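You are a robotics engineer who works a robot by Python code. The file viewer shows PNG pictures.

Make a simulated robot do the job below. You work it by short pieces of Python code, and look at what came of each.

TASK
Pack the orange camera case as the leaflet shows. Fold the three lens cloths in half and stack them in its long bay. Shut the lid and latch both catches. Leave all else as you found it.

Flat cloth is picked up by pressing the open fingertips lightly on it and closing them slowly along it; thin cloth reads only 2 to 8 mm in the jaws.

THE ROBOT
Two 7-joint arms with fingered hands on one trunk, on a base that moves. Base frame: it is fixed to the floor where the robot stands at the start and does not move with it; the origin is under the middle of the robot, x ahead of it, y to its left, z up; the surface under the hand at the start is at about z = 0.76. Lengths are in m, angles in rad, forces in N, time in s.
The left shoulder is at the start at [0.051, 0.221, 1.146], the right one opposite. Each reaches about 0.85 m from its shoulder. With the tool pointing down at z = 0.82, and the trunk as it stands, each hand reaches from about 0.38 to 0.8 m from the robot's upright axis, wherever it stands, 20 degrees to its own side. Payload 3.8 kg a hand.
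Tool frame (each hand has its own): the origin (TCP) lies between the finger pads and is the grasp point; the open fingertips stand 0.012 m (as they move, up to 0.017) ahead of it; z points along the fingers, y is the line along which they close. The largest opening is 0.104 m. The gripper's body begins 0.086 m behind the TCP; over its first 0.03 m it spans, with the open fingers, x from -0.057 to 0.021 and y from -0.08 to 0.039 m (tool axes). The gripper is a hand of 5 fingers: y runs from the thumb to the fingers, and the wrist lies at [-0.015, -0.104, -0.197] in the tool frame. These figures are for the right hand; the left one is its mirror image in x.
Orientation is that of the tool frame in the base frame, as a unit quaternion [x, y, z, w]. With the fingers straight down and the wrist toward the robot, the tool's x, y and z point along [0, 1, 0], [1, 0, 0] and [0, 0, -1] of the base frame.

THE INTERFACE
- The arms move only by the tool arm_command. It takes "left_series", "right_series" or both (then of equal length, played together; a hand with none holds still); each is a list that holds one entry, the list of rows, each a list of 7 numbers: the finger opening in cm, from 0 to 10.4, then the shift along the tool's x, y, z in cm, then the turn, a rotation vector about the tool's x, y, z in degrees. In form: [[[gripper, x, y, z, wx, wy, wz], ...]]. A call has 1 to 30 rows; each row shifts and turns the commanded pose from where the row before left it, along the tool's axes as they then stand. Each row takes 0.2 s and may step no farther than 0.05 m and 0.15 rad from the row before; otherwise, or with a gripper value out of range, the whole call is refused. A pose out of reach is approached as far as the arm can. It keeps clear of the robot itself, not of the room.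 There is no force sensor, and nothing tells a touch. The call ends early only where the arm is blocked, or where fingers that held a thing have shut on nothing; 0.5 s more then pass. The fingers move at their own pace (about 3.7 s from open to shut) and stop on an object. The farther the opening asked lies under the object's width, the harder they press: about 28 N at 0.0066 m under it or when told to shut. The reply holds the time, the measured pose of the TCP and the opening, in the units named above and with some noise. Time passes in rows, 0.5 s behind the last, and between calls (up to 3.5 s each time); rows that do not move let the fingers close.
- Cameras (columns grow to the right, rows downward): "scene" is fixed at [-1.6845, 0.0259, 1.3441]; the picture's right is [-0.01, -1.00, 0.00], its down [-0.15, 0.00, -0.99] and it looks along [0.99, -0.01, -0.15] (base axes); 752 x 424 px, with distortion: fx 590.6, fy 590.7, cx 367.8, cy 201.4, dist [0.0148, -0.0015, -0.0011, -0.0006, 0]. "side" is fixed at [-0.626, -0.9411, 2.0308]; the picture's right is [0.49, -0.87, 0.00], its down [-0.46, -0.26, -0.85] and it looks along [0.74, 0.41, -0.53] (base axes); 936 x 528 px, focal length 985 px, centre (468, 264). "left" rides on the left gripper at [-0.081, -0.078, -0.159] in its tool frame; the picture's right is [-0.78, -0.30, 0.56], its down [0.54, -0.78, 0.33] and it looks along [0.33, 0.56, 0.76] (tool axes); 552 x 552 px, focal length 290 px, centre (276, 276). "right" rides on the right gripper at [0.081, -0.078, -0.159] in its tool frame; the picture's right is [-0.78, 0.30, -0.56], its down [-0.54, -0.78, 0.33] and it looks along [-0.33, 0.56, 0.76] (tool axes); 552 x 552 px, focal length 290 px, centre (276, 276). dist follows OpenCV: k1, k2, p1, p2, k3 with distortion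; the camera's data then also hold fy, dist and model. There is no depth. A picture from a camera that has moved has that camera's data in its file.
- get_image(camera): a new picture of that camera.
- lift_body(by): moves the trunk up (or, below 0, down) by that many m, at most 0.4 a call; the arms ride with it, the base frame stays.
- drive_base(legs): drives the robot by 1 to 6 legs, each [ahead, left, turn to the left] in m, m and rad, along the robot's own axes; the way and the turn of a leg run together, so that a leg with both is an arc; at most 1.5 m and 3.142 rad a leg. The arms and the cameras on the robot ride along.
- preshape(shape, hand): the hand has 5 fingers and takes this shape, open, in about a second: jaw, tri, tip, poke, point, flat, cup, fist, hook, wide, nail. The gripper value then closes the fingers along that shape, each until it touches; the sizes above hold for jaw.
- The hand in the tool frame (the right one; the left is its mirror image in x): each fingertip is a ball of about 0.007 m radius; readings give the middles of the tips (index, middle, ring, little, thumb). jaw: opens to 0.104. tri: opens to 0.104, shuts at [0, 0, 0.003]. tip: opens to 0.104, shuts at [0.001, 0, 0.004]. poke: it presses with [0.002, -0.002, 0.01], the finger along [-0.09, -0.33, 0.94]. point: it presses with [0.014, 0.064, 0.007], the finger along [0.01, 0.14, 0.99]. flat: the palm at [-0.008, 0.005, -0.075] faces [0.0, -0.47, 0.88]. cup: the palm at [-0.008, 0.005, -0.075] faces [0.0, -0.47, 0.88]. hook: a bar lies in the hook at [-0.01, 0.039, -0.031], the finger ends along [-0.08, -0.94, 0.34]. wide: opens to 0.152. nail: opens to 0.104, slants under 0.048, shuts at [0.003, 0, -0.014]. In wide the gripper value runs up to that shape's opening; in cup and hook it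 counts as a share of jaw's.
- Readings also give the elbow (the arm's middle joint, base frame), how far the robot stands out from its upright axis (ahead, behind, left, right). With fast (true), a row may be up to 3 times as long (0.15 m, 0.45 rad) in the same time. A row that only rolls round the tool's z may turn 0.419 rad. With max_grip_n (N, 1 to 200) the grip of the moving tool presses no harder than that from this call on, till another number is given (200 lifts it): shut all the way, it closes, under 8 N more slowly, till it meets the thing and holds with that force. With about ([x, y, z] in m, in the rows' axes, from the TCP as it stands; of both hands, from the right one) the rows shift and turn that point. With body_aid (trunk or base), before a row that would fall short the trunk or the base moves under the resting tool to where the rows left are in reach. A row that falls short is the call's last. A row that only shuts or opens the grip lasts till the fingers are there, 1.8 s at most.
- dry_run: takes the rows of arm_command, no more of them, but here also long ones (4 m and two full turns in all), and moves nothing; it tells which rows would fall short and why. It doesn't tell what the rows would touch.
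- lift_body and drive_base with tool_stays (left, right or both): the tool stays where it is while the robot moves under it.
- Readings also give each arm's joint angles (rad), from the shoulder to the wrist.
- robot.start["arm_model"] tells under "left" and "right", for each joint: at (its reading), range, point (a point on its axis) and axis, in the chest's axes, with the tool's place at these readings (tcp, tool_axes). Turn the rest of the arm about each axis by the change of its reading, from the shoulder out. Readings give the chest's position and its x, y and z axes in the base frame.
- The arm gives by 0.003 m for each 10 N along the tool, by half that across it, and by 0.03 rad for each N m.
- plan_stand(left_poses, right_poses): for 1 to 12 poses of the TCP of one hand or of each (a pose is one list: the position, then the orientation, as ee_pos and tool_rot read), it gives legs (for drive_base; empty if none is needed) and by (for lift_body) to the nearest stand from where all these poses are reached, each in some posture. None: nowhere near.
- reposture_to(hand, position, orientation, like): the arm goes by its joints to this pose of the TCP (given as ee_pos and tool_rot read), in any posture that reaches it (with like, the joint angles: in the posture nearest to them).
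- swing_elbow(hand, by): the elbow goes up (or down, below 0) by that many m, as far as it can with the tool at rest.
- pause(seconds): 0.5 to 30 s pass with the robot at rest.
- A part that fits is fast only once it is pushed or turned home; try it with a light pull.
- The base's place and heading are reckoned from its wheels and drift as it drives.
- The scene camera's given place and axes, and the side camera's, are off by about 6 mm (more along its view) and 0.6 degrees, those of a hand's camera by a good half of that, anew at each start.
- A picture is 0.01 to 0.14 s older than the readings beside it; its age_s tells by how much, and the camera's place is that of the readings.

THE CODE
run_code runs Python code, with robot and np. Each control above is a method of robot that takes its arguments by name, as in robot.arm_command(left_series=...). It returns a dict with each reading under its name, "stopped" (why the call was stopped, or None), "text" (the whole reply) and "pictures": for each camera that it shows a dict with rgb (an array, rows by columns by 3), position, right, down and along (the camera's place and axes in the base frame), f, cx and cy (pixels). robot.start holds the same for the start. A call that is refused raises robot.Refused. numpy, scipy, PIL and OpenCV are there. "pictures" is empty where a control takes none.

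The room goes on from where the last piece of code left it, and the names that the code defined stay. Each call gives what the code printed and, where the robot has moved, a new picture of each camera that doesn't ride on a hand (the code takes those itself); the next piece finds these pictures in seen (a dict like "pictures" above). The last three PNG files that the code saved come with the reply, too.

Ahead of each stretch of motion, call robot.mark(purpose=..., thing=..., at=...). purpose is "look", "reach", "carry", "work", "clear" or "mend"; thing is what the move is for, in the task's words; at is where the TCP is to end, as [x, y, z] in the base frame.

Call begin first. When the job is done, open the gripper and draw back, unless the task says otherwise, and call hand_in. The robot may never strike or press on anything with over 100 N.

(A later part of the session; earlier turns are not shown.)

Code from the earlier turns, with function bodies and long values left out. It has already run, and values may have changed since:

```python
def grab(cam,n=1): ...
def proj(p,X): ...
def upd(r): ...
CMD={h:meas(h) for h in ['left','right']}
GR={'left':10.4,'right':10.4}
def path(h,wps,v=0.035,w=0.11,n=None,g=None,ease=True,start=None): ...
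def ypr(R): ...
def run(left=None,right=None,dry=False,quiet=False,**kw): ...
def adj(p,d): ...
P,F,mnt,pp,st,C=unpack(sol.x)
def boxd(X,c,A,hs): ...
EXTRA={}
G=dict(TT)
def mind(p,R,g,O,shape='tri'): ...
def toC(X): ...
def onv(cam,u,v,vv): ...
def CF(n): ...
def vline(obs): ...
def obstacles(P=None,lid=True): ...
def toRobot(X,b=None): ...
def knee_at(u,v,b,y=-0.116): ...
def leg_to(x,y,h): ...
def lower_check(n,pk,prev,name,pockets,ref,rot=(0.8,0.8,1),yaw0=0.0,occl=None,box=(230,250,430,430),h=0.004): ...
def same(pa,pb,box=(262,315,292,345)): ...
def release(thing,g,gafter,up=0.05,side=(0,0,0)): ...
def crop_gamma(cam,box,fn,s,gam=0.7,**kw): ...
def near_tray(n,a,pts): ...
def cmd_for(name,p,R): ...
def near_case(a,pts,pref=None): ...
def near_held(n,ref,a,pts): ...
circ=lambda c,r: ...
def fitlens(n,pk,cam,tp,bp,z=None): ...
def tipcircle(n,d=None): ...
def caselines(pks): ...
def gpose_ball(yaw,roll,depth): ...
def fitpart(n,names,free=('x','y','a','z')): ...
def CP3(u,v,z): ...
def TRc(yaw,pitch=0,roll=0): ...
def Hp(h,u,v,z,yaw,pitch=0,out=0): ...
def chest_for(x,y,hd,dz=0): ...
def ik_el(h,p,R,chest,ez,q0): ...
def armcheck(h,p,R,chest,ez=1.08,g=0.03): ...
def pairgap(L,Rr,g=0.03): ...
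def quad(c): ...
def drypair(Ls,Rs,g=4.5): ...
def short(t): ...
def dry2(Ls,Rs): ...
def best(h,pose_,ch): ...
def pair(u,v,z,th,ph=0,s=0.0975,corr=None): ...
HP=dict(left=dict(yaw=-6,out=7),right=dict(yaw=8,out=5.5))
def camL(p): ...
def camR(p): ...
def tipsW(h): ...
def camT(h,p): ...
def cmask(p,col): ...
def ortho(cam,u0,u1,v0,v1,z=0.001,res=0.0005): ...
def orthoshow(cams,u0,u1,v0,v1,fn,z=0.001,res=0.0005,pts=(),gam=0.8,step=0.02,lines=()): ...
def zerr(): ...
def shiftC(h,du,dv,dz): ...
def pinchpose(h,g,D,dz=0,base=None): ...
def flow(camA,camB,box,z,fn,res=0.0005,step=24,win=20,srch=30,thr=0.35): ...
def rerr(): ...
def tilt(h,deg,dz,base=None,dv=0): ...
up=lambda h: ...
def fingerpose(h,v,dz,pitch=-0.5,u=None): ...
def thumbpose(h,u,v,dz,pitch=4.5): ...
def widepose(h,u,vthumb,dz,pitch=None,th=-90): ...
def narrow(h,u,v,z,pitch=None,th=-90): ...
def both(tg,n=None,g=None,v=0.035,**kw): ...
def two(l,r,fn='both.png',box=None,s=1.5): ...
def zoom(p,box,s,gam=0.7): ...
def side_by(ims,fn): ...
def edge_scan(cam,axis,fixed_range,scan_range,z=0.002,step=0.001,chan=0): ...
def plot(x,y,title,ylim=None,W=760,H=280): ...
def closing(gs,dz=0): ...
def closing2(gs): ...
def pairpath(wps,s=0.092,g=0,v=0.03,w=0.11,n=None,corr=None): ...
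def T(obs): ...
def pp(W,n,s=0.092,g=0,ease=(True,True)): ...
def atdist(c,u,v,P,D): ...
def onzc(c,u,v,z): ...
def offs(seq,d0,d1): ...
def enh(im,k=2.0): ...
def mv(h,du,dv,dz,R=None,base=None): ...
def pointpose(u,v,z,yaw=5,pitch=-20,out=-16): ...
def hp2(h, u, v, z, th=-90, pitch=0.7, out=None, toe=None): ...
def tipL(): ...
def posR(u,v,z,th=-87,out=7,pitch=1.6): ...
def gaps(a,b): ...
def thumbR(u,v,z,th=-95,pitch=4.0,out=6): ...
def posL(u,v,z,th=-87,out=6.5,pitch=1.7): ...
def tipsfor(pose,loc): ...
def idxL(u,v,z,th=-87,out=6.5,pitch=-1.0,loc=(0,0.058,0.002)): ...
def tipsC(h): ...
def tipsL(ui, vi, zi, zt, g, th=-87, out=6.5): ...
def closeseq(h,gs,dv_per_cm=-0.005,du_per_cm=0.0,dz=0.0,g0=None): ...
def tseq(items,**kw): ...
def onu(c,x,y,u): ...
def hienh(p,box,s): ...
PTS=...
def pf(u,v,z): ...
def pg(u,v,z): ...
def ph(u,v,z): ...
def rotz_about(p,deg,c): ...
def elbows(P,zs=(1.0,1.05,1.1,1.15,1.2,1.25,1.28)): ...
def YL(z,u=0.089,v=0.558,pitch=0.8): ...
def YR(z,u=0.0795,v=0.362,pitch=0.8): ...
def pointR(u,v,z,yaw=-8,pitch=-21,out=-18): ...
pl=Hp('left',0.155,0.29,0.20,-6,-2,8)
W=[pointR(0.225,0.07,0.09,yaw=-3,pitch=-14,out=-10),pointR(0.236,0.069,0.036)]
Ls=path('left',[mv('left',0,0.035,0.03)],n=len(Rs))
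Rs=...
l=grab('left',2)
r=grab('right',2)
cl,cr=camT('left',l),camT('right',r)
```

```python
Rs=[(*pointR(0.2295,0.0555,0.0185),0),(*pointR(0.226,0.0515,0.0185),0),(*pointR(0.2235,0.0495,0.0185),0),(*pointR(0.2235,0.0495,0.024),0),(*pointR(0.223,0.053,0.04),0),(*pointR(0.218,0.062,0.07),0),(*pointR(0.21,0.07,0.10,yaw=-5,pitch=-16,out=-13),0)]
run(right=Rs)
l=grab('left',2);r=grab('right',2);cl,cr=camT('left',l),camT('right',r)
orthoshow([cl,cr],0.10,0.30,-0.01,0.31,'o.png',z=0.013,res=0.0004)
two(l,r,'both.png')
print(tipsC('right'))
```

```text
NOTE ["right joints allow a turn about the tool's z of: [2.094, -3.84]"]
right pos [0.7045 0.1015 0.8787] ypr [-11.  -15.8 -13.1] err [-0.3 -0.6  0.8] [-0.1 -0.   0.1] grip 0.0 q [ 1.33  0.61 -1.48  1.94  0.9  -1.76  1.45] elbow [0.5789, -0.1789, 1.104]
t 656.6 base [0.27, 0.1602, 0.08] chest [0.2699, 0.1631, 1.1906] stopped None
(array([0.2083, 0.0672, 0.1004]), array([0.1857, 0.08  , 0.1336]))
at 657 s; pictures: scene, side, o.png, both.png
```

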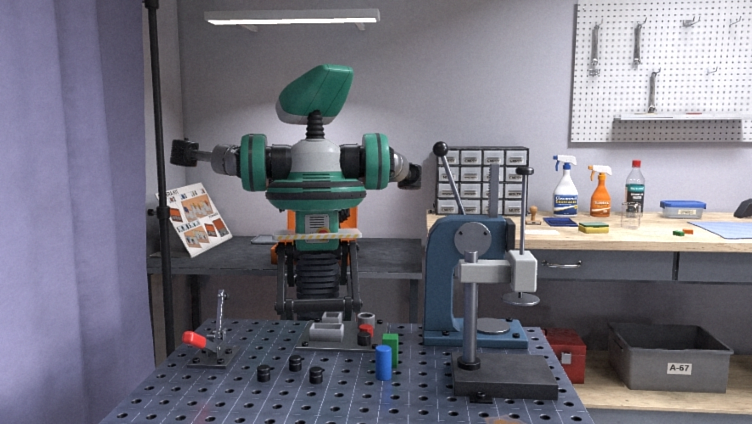

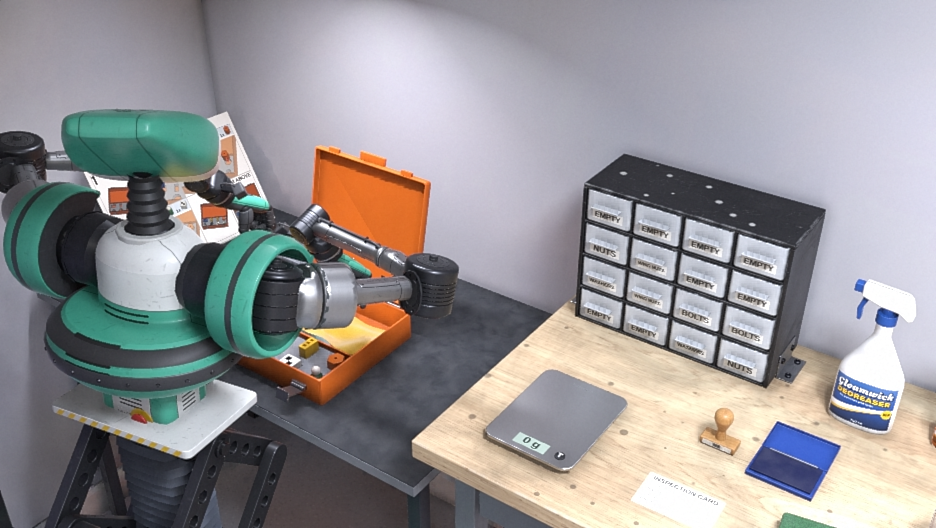

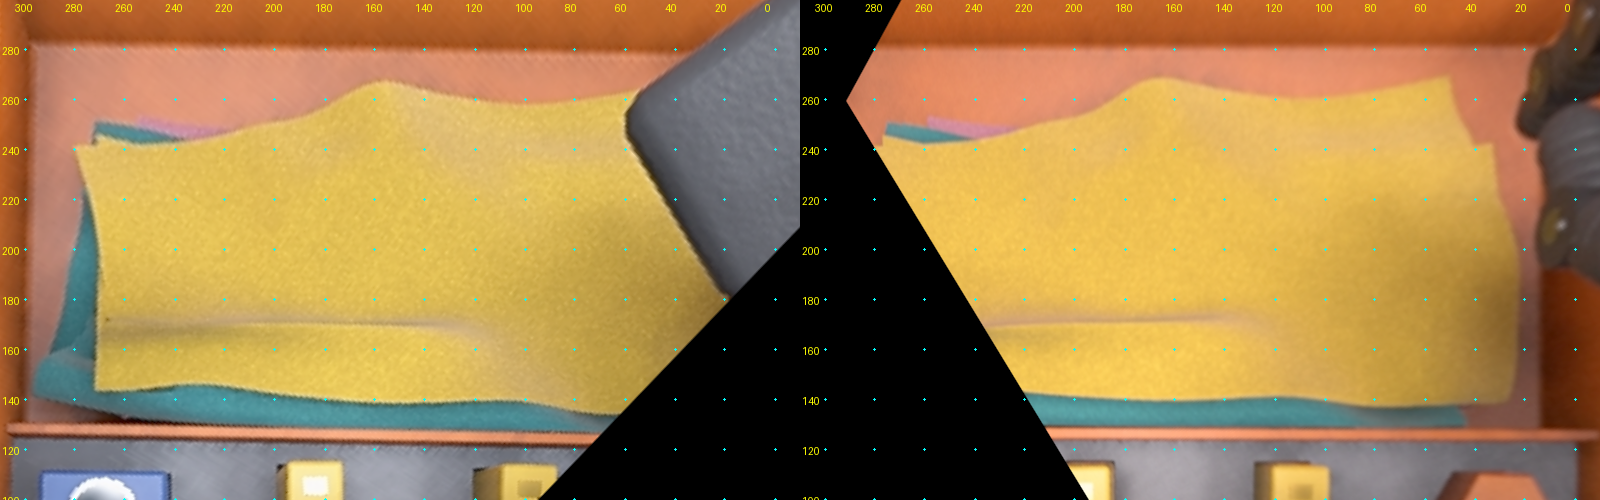

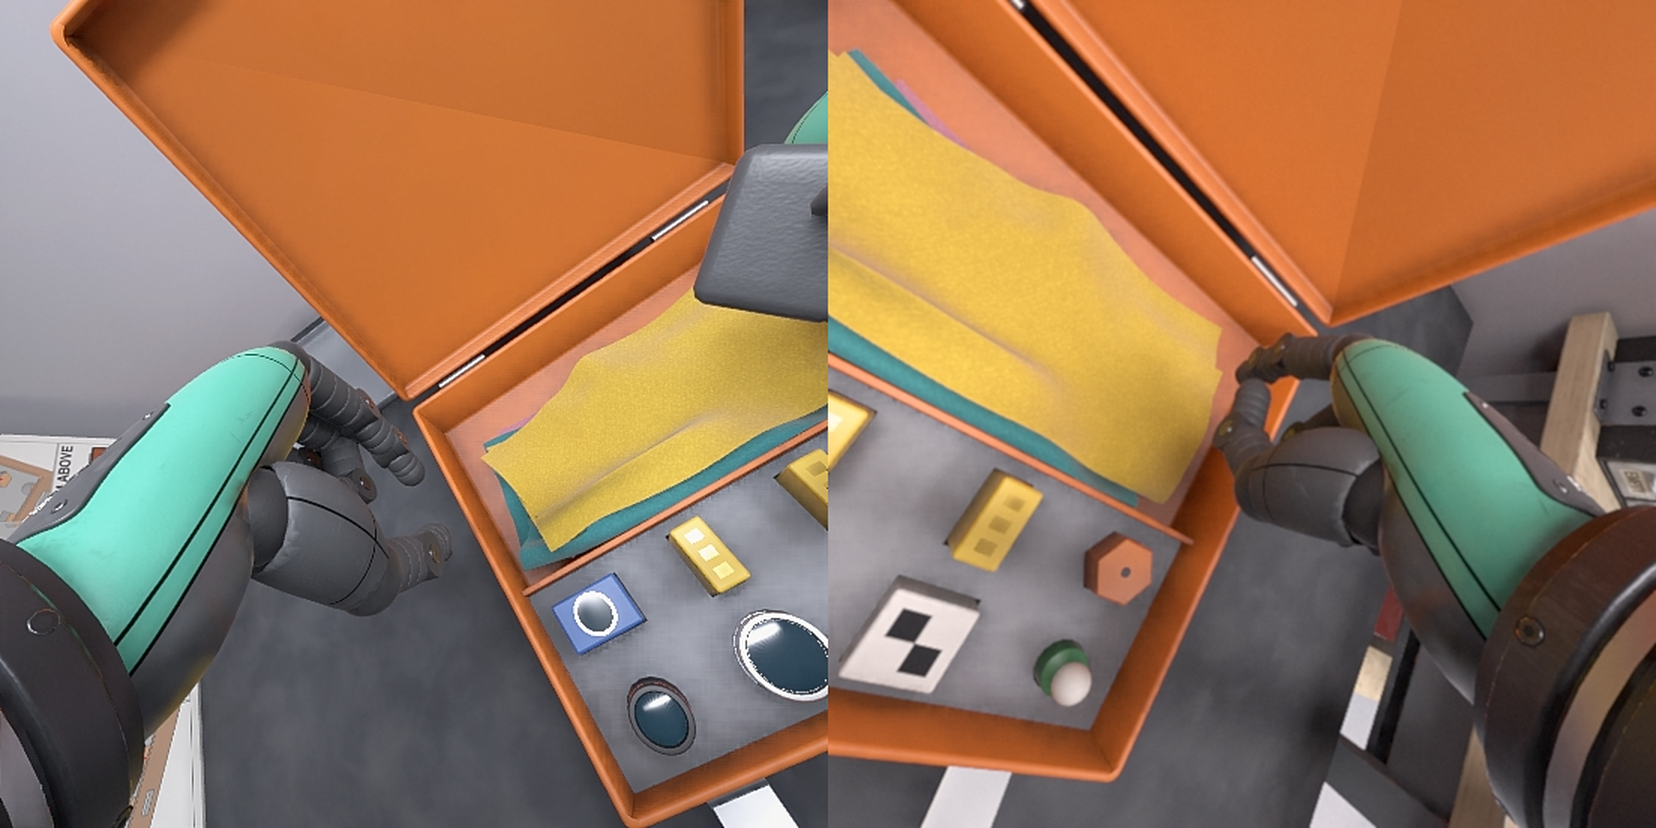

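```python
def point_spheres(h,p,R):
    sx=1 if h=='left' else -1
    S=[]
    for k,x in PTS.items(): S.append((k,np.array(x)*[sx,1,1],0.0095 if k!='edge' else 0.012))
    tip=np.array([-0.0149*sx,0.0638,-0.0013])
    for t in np.linspace(0.012,0.09,8): S.append(('idx',tip-np.array([-0.01*sx,0.14,0.99])*t,0.0095))
    for x in (-0.045,-0.015,0.01):
        for (y,z) in ((0.03,-0.09),(0.0,-0.12),(-0.04,-0.15),(-0.07,-0.17)): S.append(('back',np.array([-x*sx,y,z]),0.017))
    S.append(('wrist',np.array([0.015*sx,-0.104,-0.197]),0.045))
    S.append(('cam',np.array([-0.081*sx,-0.078,-0.159]),0.022))
    return [(k,p+R@x,r) for k,x,r in S]
def pclear(h,poses,lid=True,O=None,n=3):
    O=O or {**obstacles(lid=lid),**EXTRA};best={}
    for p,R in [q[:2] for q in poses]:
        for k,o in O.items():
            for tag,X,r in point_spheres(h,p,R):
                d=boxd(X,*o)-r
                if k not in best or d<best[k][0]: best[k]=(round(d,4),tag)
    return sorted([(v[0],k,v[1]) for k,v in best.items()])[:n]
res=[]
for yaw in (-8,-18,-28,-38):
    for pit in (-8,-14,-20):
        for out in (-18,-10,-2):
            P=[pointR(0.258,0.066,0.0125,yaw,pit,out),pointR(0.248,0.044,0.0135,yaw,pit,out)]
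            c_=pclear('right',P)
            low=min(toC(X)[2]-r for p,R in P for k,X,r in point_spheres('right',p,R) if k!='idx')
            res.append((c_[0][0],yaw,pit,out,c_,round(low,3)))
for x in sorted(res,key=lambda a:-a[0])[:10]: print(x)
```

```text
(np.float64(0.0101), -38, -8, -2, [(np.float64(0.0101), 'wR', 'littlePIP'), (np.float64(0.0116), 'wB', 'idx'), (np.float64(0.023), 'lid', 'idx')], np.float64(0.031))
(np.float64(0.0078), -38, -8, -10, [(np.float64(0.0078), 'wB', 'idx'), (np.float64(0.0134), 'wR', 'littlePIP'), (np.float64(0.0183), 'lid', 'idx')], np.float64(0.032))
(np.float64(0.0073), -38, -14, -2, [(np.float64(0.0073), 'wR', 'littlePIP'), (np.float64(0.0079), 'wB', 'idx'), (np.float64(0.0184), 'lid', 'idx')], np.float64(0.035))
(np.float64(0.006), -28, -8, -18, [(np.float64(0.006), 'wB', 'idx'), (np.float64(0.0085), 'wR', 'littlePIP'), (np.float64(0.0162), 'lid', 'idx')], np.float64(0.03))
(np.float64(0.0042), -38, -14, -10, [(np.float64(0.0042), 'wB', 'idx'), (np.float64(0.0109), 'wR', 'littlePIP'), (np.float64(0.0137), 'lid', 'idx')], np.float64(0.034))
(np.float64(0.0042), -38, -20, -2, [(np.float64(0.0042), 'wB', 'idx'), (np.float64(0.0045), 'wR', 'littlePIP'), (np.float64(0.0137), 'lid', 'idx')], np.float64(0.038))
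(np.float64(0.0038), -38, -8, -18, [(np.float64(0.0038), 'wB', 'idx'), (np.float64(0.0136), 'lid', 'idx'), (np.float64(0.0189), 'wR', 'littlePIP')], np.float64(0.03))
(np.float64(0.0035), -18, -14, -18, [(np.float64(0.0035), 'wB', 'idx'), (np.float64(0.0036), 'wR', 'littlePIP'), (np.float64(0.0133), 'lid', 'idx')], np.float64(0.033))
(np.float64(0.0015), -28, -8, -10, [(np.float64(0.0015), 'wR', 'littlePIP'), (np.float64(0.0089), 'wB', 'idx'), (np.float64(0.0196), 'lid', 'idx')], np.float64(0.032))
(np.float64(0.0015), -28, -14, -18, [(np.float64(0.0015), 'wB', 'idx'), (np.float64(0.0087), 'wR', 'littlePIP'), (np.float64(0.0103), 'lid', 'idx')], np.float64(0.033))
at 657 s; pictures: none, as the robot has not moved
```

```python
o_=(-38,-10,-6)
W=[pointR(0.245,0.068,0.06,-32,-11,-8),pointR(0.2575,0.067,0.028,*o_)]
Rs=path('right',W,g=0)
R2=[(*pointR(0.2575,0.067,z,*o_),0) for z in (0.019,0.0145,0.013)]+[(*pointR(0.2575-0.009*t,0.067-0.023*t,0.013+0.0005*t,*o_),0) for t in (0.2,0.45,0.7,0.9,1)]
print(len(Rs),dry2(None,Rs+R2),gaps([CMD['left']]*len(Rs+R2),Rs+R2),pclear('right',Rs+R2))
```

```text
7 every row is in reach [0.061, 0.055, 0.049, 0.041, 0.036, 0.035, 0.038, 0.04, 0.04, 0.04, 0.044, 0.048, 0.053, 0.057, 0.059] [(np.float64(0.009), 'wB', 'idx'), (np.float64(0.0107), 'wR', 'littlePIP'), (np.float64(0.0196), 'lid', 'idx')]
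at 657 s; pictures: scene, side
```

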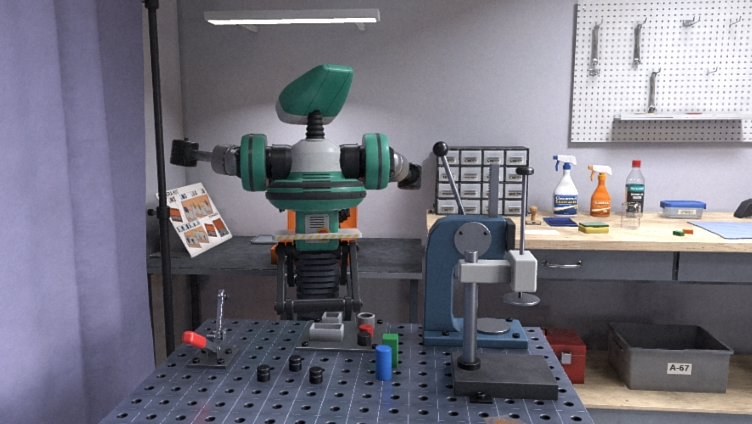

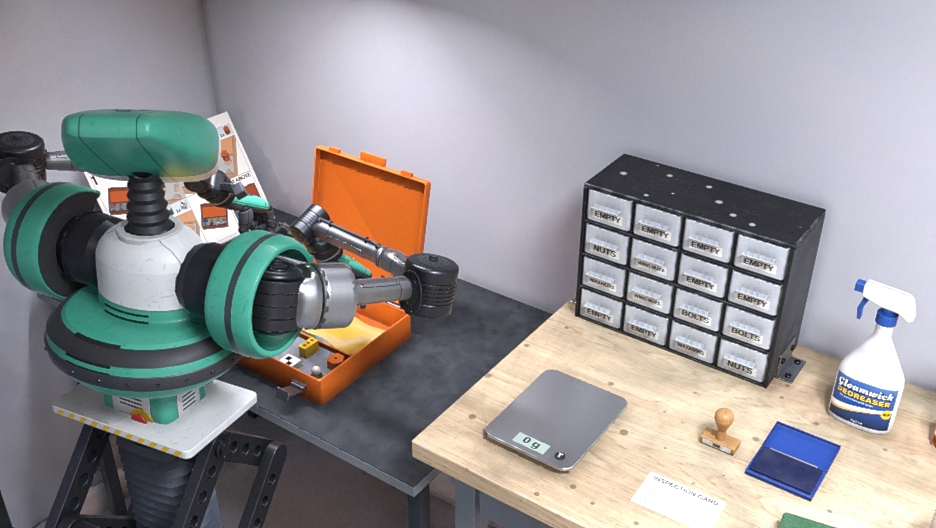

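```python
robot.mark(purpose='mend',thing='yellow lens cloth: draw the overhanging top corner onto the lower one',at=list(map(float,R2[-1][0])))
run(right=Rs+R2[:5])
l=grab('left',2);r=grab('right',2);cl,cr=camT('left',l),camT('right',r)
orthoshow([cl,cr],0.16,0.30,-0.01,0.20,'o.png',z=0.008,res=0.0003)
zoom(r,(150,150,350,400),4).save('z.png')
print(tipsC('right'))
```

```text
NOTE ["right joints allow a turn about the tool's z of: [1.571, -3.316]"]
right pos [0.7537 0.1191 0.7831] ypr [-43.7 -10.1  -6.1] err [ 0.2 -1.1  0.3] [ 0.1 -0.1 -0.2] grip 0.0 q [ 1.19  0.43 -1.52  1.57  0.74 -1.71  1.97] elbow [0.5809, -0.128, 1.057]
t 659.7 base [0.2699, 0.1602, 0.08] chest [0.2701, 0.163, 1.1885] stopped None
(array([0.2515, 0.0549, 0.0124]), array([0.2351, 0.0773, 0.0441]))
at 660 s; pictures: scene, side, o.png, z.png
```

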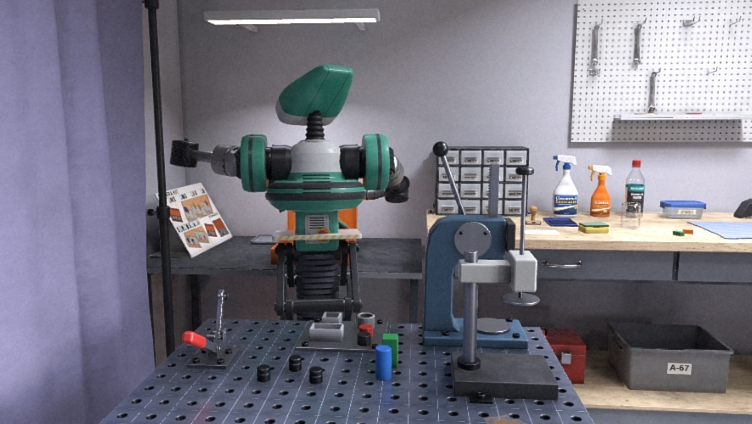

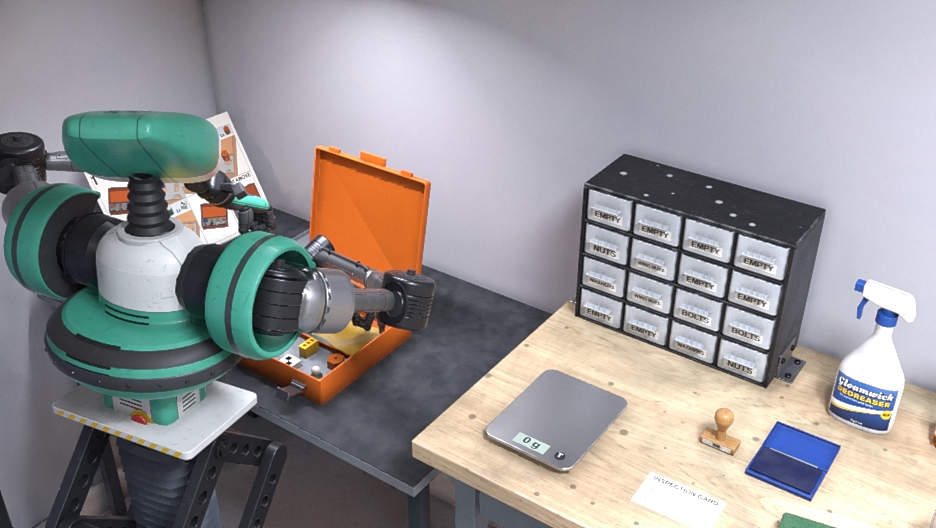

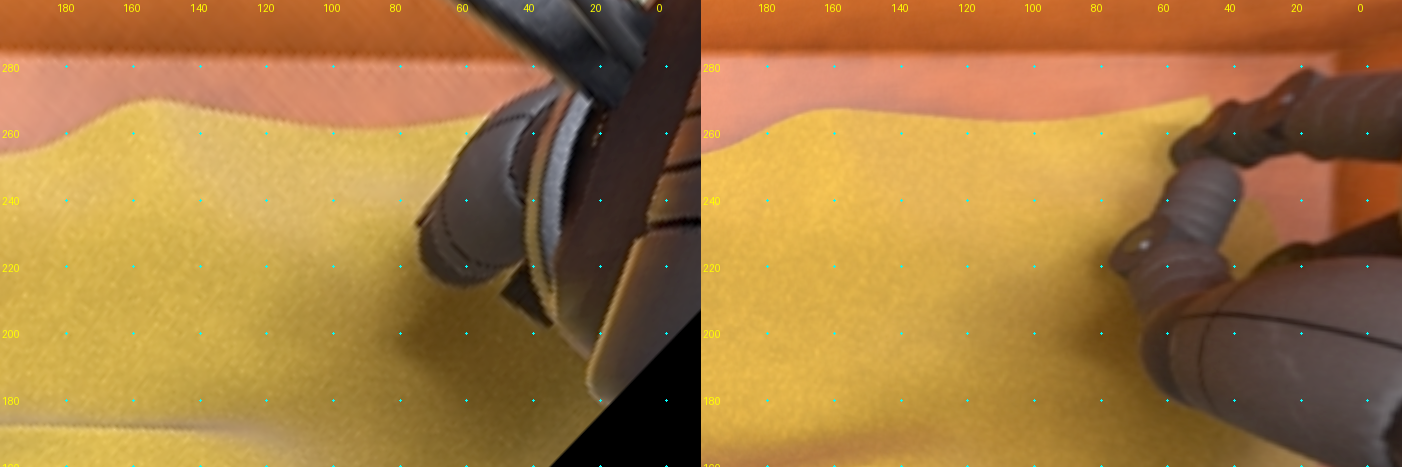

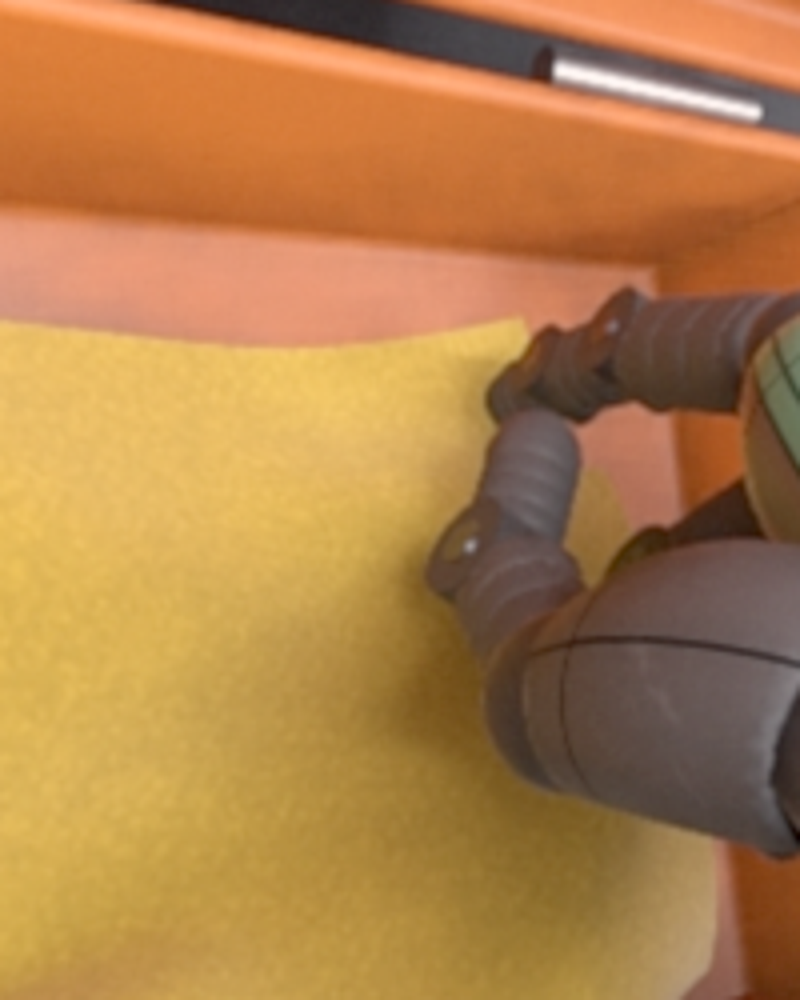

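```python
R3=[(*pointR(0.254,0.0575,0.0112,*o_),0)]*2+[(*pointR(0.254-0.0075*t,0.0575-0.0145*t,0.0112,*o_),0) for t in (0.3,0.65,1)]
print(pclear('right',R3))
run(right=R3)
l=grab('left',2);r=grab('right',2);cl,cr=camT('left',l),camT('right',r)
orthoshow([cr],0.16,0.30,-0.01,0.20,'o.png',z=0.008,res=0.0002)
zoom(r,(150,150,350,400),4).save('z.png')
print(tipsC('right'))
```

```text
[(np.float64(0.0097), 'wR', 'littlePIP'), (np.float64(0.0125), 'wB', 'idx'), (np.float64(0.023), 'lid', 'idx')]
NOTE ["right joints allow a turn about the tool's z of: [1.571, -3.665]"]
right pos [0.7455 0.106  0.7809] ypr [-44.1  -9.8  -5.8] err [ 0.3 -1.3  0.1] [-0.2  0.2  0.2] grip 0.0959 q [ 1.18  0.47 -1.52  1.63  0.73 -1.71  1.99] elbow [0.576, -0.1419, 1.055]
t 661.0 base [0.27, 0.1602, 0.08] chest [0.2699, 0.1629, 1.1885] stopped None
(array([0.245 , 0.0411, 0.0112]), array([0.2281, 0.0632, 0.0422]))
at 661 s; pictures: scene, side, o.png, z.png
```

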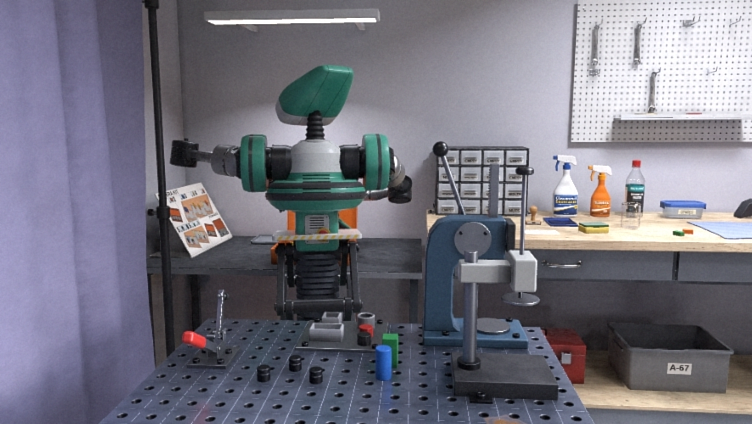

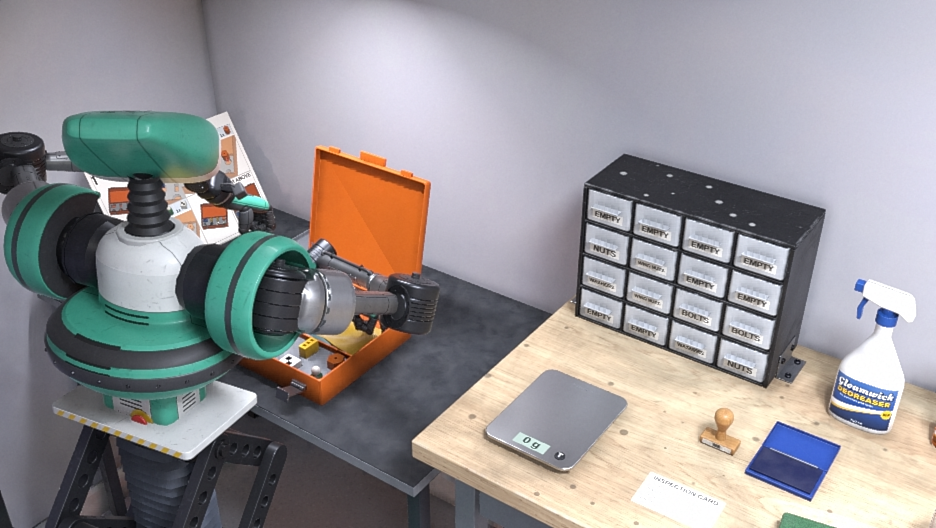

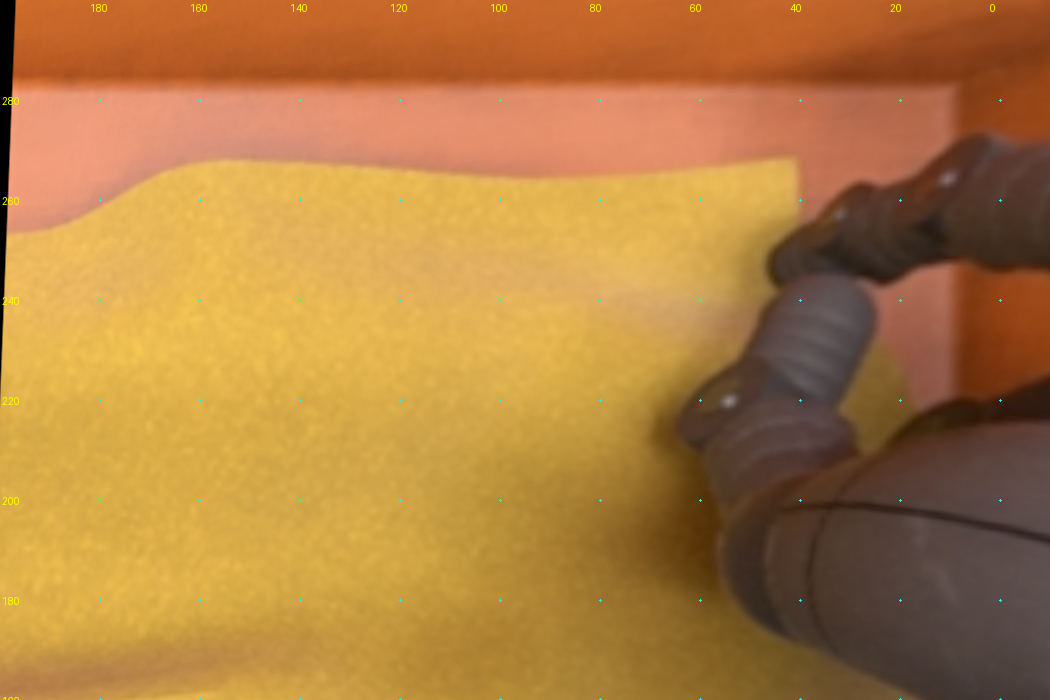

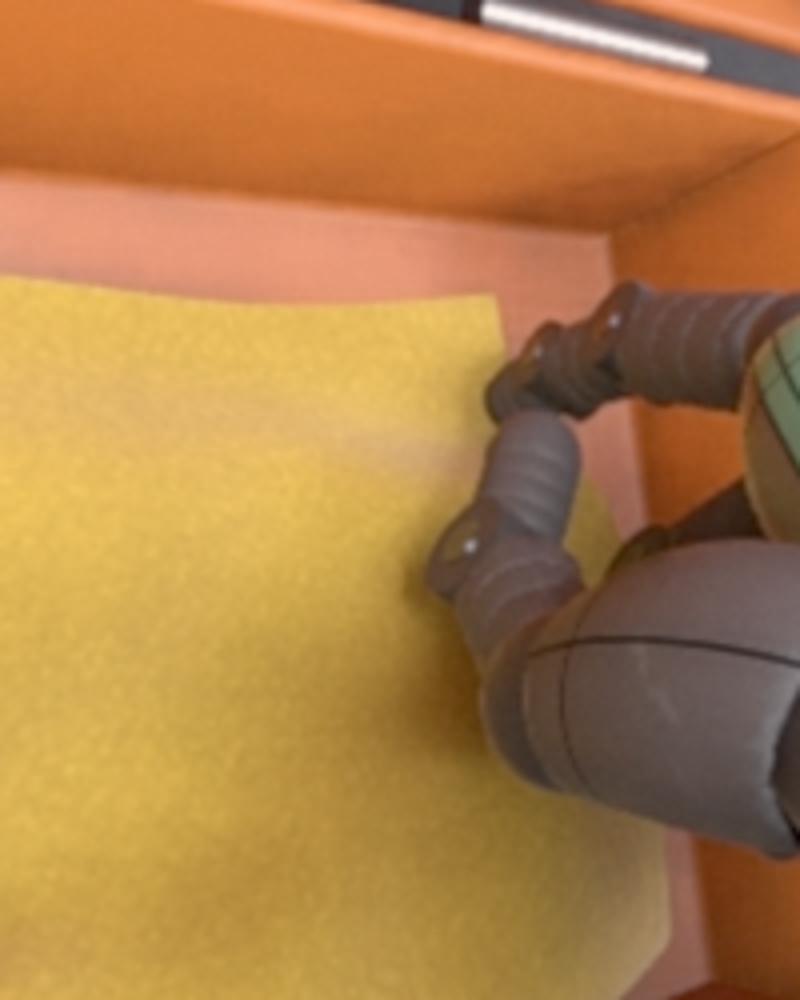

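```python
robot.mark(purpose='clear',thing='yellow lens cloth',at=list(map(float,pointR(0.21,0.055,0.12,-20,-6,-4)[0])))
R4=[(*pointR(0.2465,0.043,0.017,*o_),0),(*pointR(0.2455,0.046,0.035,*o_),0)]
R4+=path('right',[pointR(0.232,0.052,0.08,-30,-8,-5),pointR(0.21,0.055,0.12,-20,-6,-4)],g=0,start=R4[-1][:2])
print(pclear('right',R4),gaps([CMD['left']]*len(R4),R4))
run(right=R4)
l=grab('left',2);r=grab('right',2);cl,cr=camT('left',l),camT('right',r)
orthoshow([cl,cr],0.10,0.30,-0.01,0.31,'o.png',z=0.010,res=0.0004)
two(l,r,'both.png')
zoom(r,(130,170,300,370),5).save('z.png')
```

```text
[(np.float64(0.0098), 'wR', 'littlePIP'), (np.float64(0.02), 'wB', 'idx'), (np.float64(0.0311), 'lid', 'idx')] [0.059, 0.055, 0.054, 0.059, 0.062, 0.058, 0.052]
NOTE ["right joints allow a turn about the tool's z of: [1.222, -4.538]"]
right pos [0.7021 0.1035 0.8846] ypr [-25.9  -6.   -4.1] err [ 0.  -1.  -0.1] [-0.  -0.1  0. ] grip 0.0959 q [ 1.32  0.64 -1.5   2.08  0.76 -1.83  1.86] elbow [0.5761, -0.186, 1.0982]
t 662.9 base [0.2699, 0.1602, 0.08] chest [0.2704, 0.1628, 1.187] stopped None
at 663 s; pictures: scene, side, o.png, both.png, z.png
```

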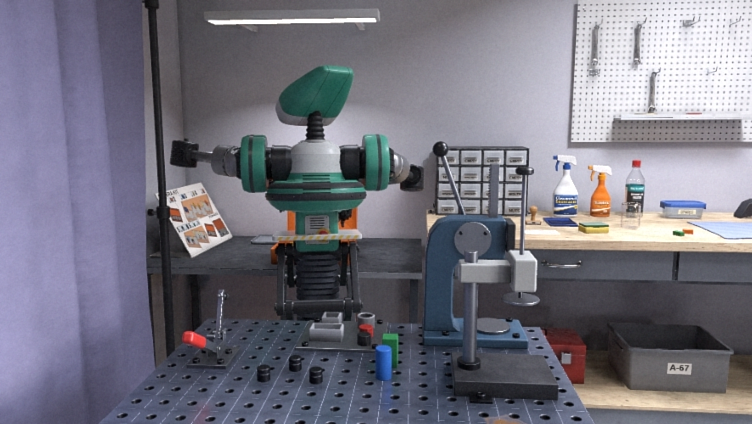

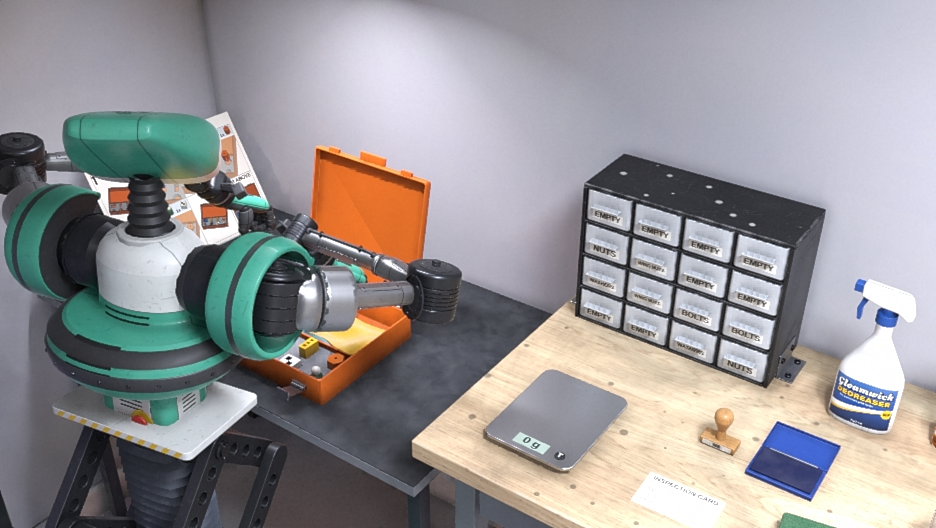

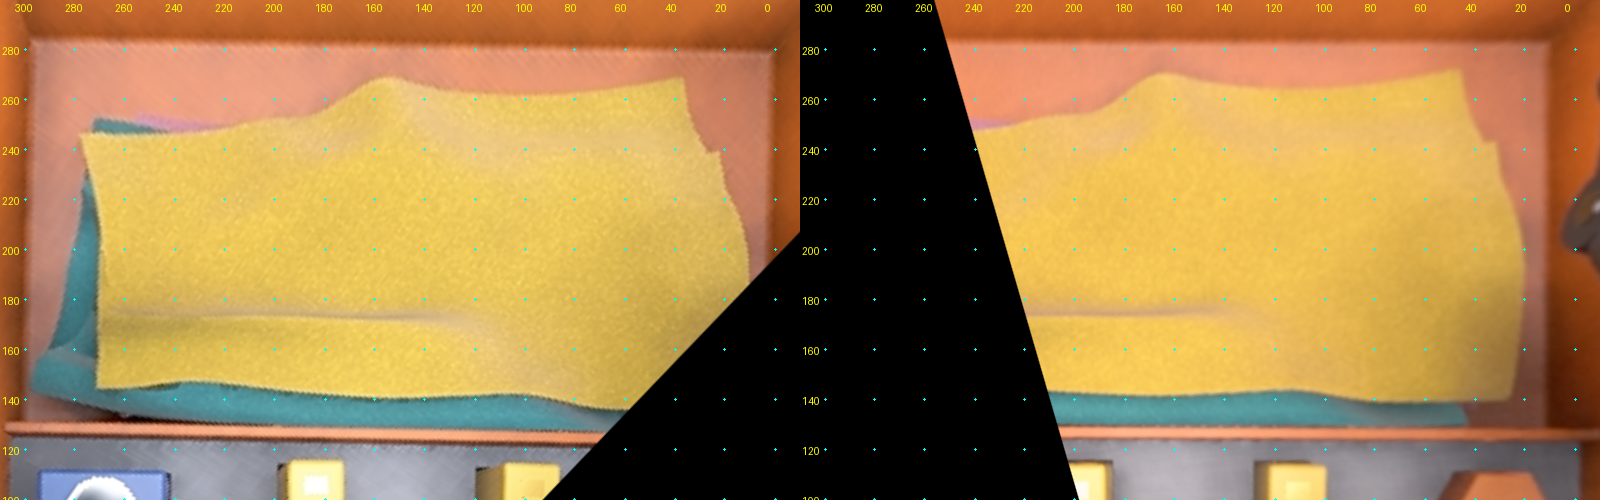

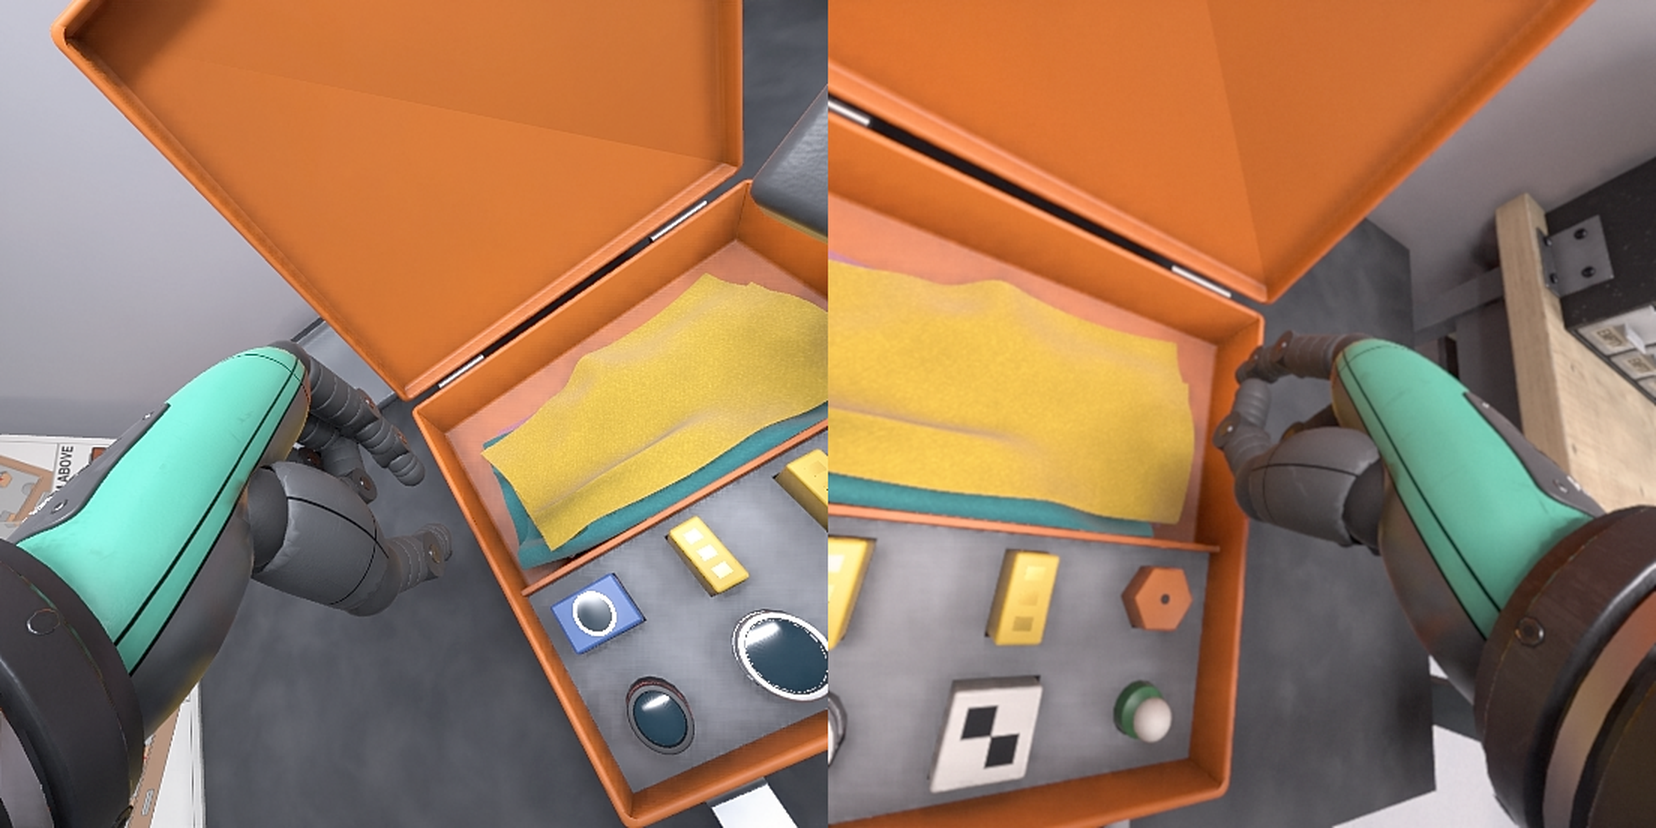

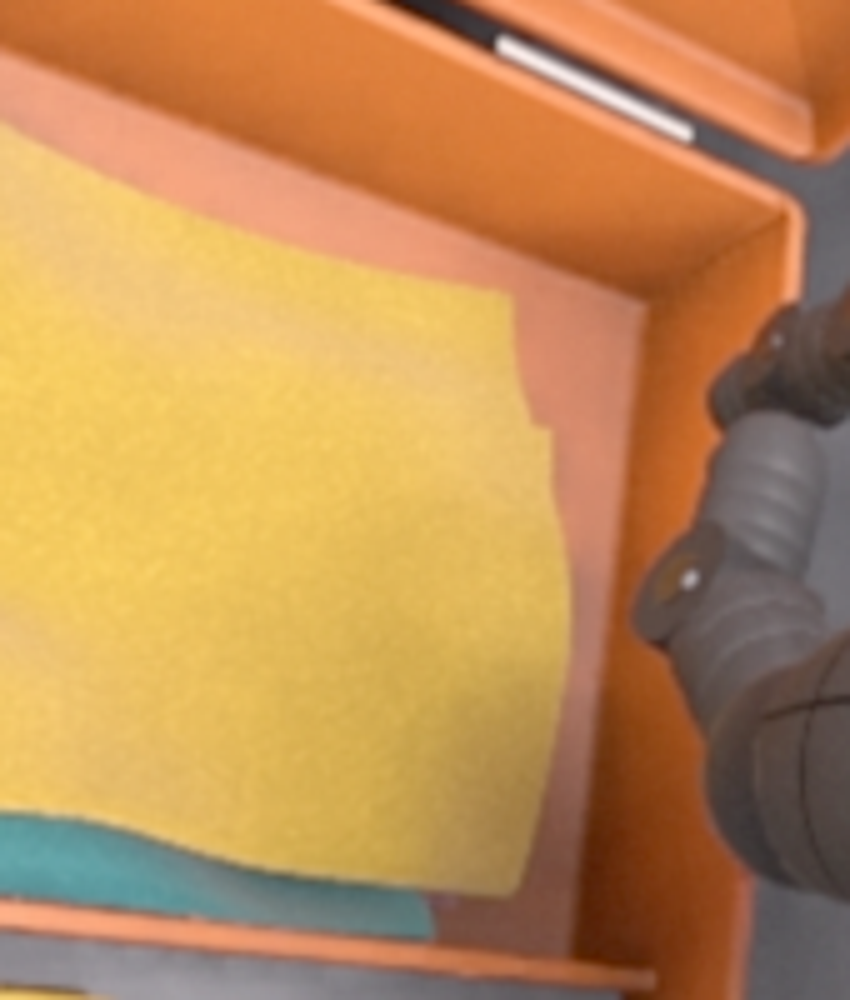

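```python
s=grab('side',10);cs=adj(s,mnt['S'])
from PIL import ImageDraw
box=(290,290,430,390);k=10
im=zoom(s,box,k,gam=1.6);dr=ImageDraw.Draw(im)
def dl(pts,col):
    q=[(proj(cs,CP3(*x))-box[:2]+0.5)*k for x in pts];dr.line([tuple(a) for a in q],fill=col)
D_,W_,H_=G['D'],G['W'],G['H']
dl([(0,0,H_),(D_,0,H_),(D_,W_,H_)],(0,255,0));dl([(0,W_,H_),(0,0,H_),(0,0,0),(D_,0,0)],(0,255,0))
dl([(0.12,0.005,0.038),(0.12,0.3,0.038)],(0,255,255))
im.save('z.png')
```

```text
at 663 s; pictures: z.png
```

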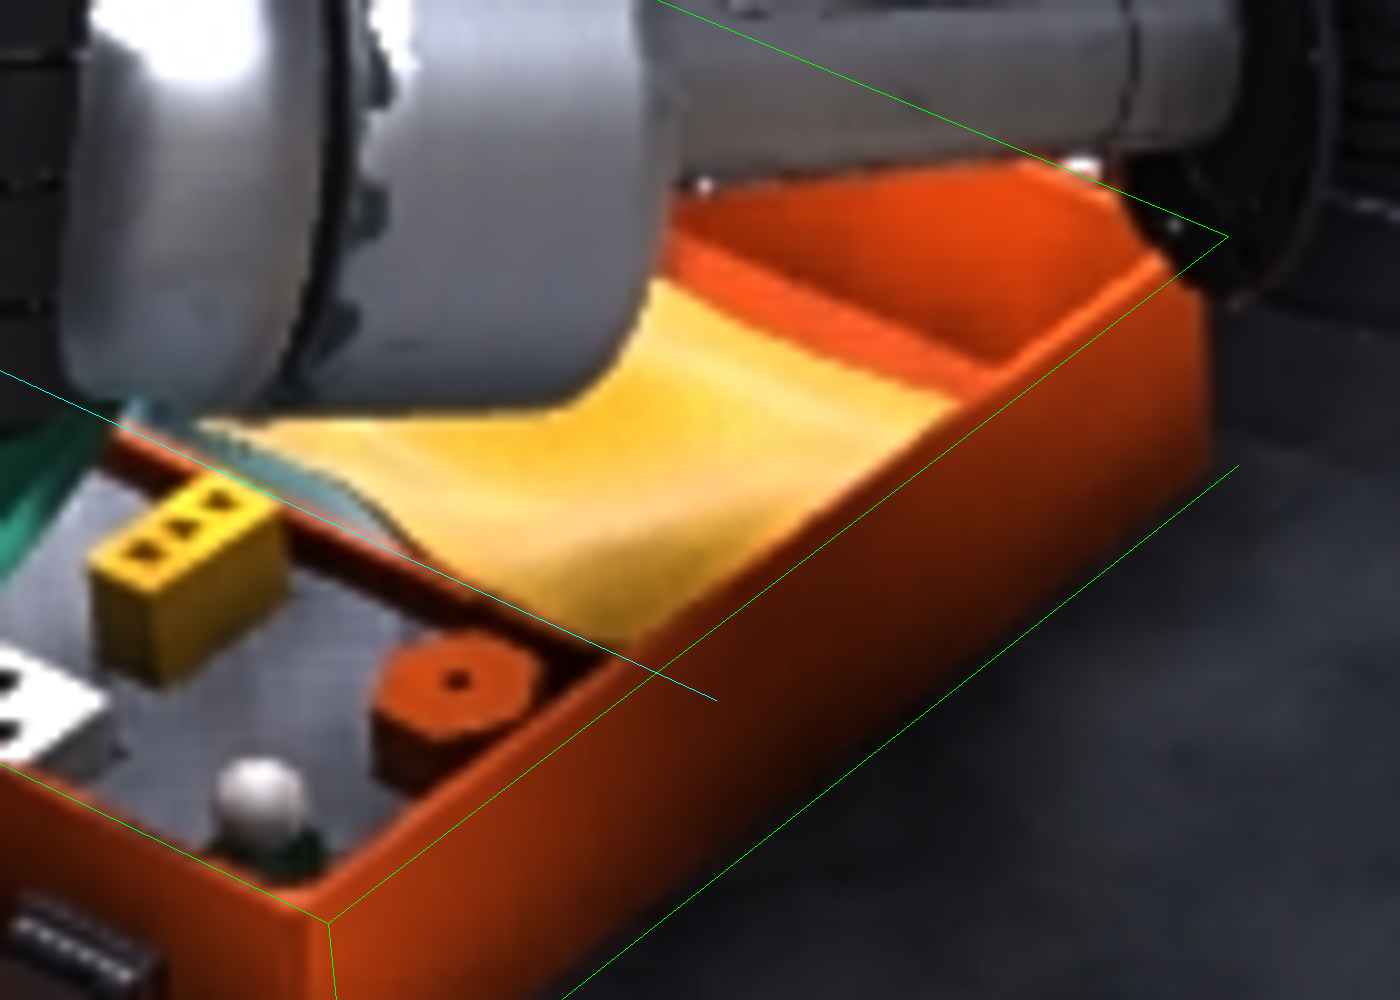

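```python
import cv2
rA=grab('right',8);lA=grab('left',8);crA,clA=camT('right',rA),camT('left',lA)
print(toC(crA['position']),toC(clA['position']))
def hp_(a):
    g=a.astype(np.float32).mean(2);return cv2.GaussianBlur(g,(0,0),1.0)-cv2.GaussianBlur(g,(0,0),4)
def shift_at(c1,c2,u,v,z,half=0.012,res=0.0005,sr=0.014):
    A=hp_(ortho(c1,u-half,u+half,v-half,v+half,z,res));B=hp_(ortho(c2,u-half-sr,u+half+sr,v-half-sr,v+half+sr,z,res))
    M=cv2.matchTemplate(B,A,cv2.TM_CCOEFF_NORMED);_,mx,_,loc=cv2.minMaxLoc(M)
    return round(mx,2),round(sr-loc[1]*res,4),round(sr-loc[0]*res,4)
for v in (0.045,0.065,0.09):
    print(v,[(u,shift_at(crA,clA,u,v,0.02)) for u in (0.16,0.18,0.2,0.22,0.24,0.255)])
```

```text
[0.1209 0.1688 0.2892] [0.077  0.2385 0.3708]
0.045 [(0.16, (0.17, 0.0135, -0.014)), (0.18, (0.2, -0.0015, 0.0115)), (0.2, (0.73, -0.004, -0.009)), (0.22, (0.8, -0.004, -0.009)), (0.24, (0.84, -0.0045, -0.0085)), (0.255, (0.79, -0.0025, -0.0075))]
0.065 [(0.16, (0.2, 0.0135, -0.0125)), (0.18, (0.76, -0.004, -0.0085)), (0.2, (0.75, -0.004, -0.0085)), (0.22, (0.75, -0.004, -0.008)), (0.24, (0.61, -0.0035, -0.0075)), (0.255, (0.79, -0.003, -0.0075))]
0.09 [(0.16, (0.79, -0.004, -0.0075)), (0.18, (0.76, -0.0045, -0.007)), (0.2, (0.79, -0.004, -0.007)), (0.22, (0.78, -0.0035, -0.0075)), (0.24, (0.68, -0.0035, -0.007)), (0.255, (0.85, -0.003, -0.0065))]
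at 663 s; pictures: none, as the robot has not moved
```

```python
o2=(-22,-20,-10)
P=[pointR(0.215,0.056,0.027,*o2),pointR(0.188,0.052,0.028,*o2)]
print(pclear('right',P,n=5),[(k,toC(X).round(3)) for k,X,r in point_spheres('right',*P[1])[:6]])
Rs=path('right',[pointR(0.215,0.056,0.062,*o2)],g=0)
print(len(Rs),gaps([CMD['left']]*len(Rs),Rs))
robot.mark(purpose='mend',thing='yellow lens cloth: stroke the arched top layer lightly toward the crease',at=list(map(float,P[1][0])))
run(right=Rs)
rB=grab('right',8);crB=camT('right',rB);print(toC(crB['position']))
def height_at(c1,c2,u,v,half=0.008):
    best=[]
    for z in np.arange(-0.002,0.056,0.001):
        A=hp_(ortho(c1,u-half,u+half,v-half,v+half,z,0.0005));B=hp_(ortho(c2,u-half-0.001,u+half+0.001,v-half-0.001,v+half+0.001,z,0.0005))
        best.append((cv2.matchTemplate(B,A,cv2.TM_CCOEFF_NORMED)[2,2],z))
    m=max(best);return round(m[1]*1000),round(float(m[0]),1)
for v in (0.04,0.055,0.07,0.09,0.12):
    print(v,[(u,*height_at(crA,crB,u,v)) for u in (0.15,0.165,0.18,0.195,0.21,0.225,0.24,0.255)])
two(lA,rB)
```

```text
[(np.float64(0.015), 'wR', 'ringPIP'), (np.float64(0.0303), 'div', 'midPIP'), (np.float64(0.0372), 'hex', 'ringPIP'), (np.float64(0.043), 'bat2', 'thumbIP'), (np.float64(0.045), 'wB', 'idx')] [('littlePIP', array([0.135, 0.013, 0.084])), ('ringPIP', array([0.143, 0.027, 0.072])), ('midPIP', array([0.149, 0.043, 0.067])), ('thumbtip', array([0.172, 0.068, 0.062])), ('thumbIP', array([0.144, 0.078, 0.076])), ('thumbMCP', array([0.126, 0.084, 0.11 ]))]
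4 [0.061, 0.071, 0.068, 0.067]
NOTE ["right joints allow a turn about the tool's z of: [1.92, -3.316]"]
right pos [0.7113 0.1039 0.8431] ypr [-28.  -20.1 -10. ] err [ 0.1 -1.5 -0.2] [0.1 0.1 0.1] grip 0.0959 q [ 1.26  0.59 -1.45  1.82  0.95 -1.74  1.68] elbow [0.5771, -0.1719, 1.0829]
t 664.2 base [0.2699, 0.1602, 0.08] chest [0.2704, 0.1628, 1.1871] stopped None
[0.1748 0.1714 0.2479]
0.04 [(0.15, 25, 0.2), (0.165, 20, 0.4), (0.18, 28, 0.4), (0.195, 1, 0.3), (0.21, 0, 0.2), (0.225, 18, 0.3), (0.24, 11, 0.8), (0.255, 15, 0.9)]
0.055 [(0.15, 30, 0.5), (0.165, 28, 0.6), (0.18, 28, 0.7), (0.195, 29, 0.7), (0.21, 25, 0.7), (0.225, 21, 0.7), (0.24, 31, 0.8), (0.255, 24, 0.8)]
0.07 [(0.15, 31, 0.6), (0.165, 29, 0.8), (0.18, 26, 0.7), (0.195, 23, 0.7), (0.21, 23, 0.7), (0.225, 20, 0.7), (0.24, 16, 0.8), (0.255, 10, 0.8)]
0.09 [(0.15, 29, 0.7), (0.165, 24, 0.6), (0.18, 19, 0.7), (0.195, 18, 0.7), (0.21, 19, 0.7), (0.225, 19, 0.8), (0.24, 16, 0.7), (0.255, 12, 0.7)]
0.12 [(0.15, 37, 0.6), (0.165, 23, 0.5), (0.18, 16, 0.6), (0.195, 16, 0.6), (0.21, 21, 0.7), (0.225, 23, 0.7), (0.24, 18, 0.6), (0.255, 12, 0.6)]
at 664 s; pictures: scene, side, both.png
```

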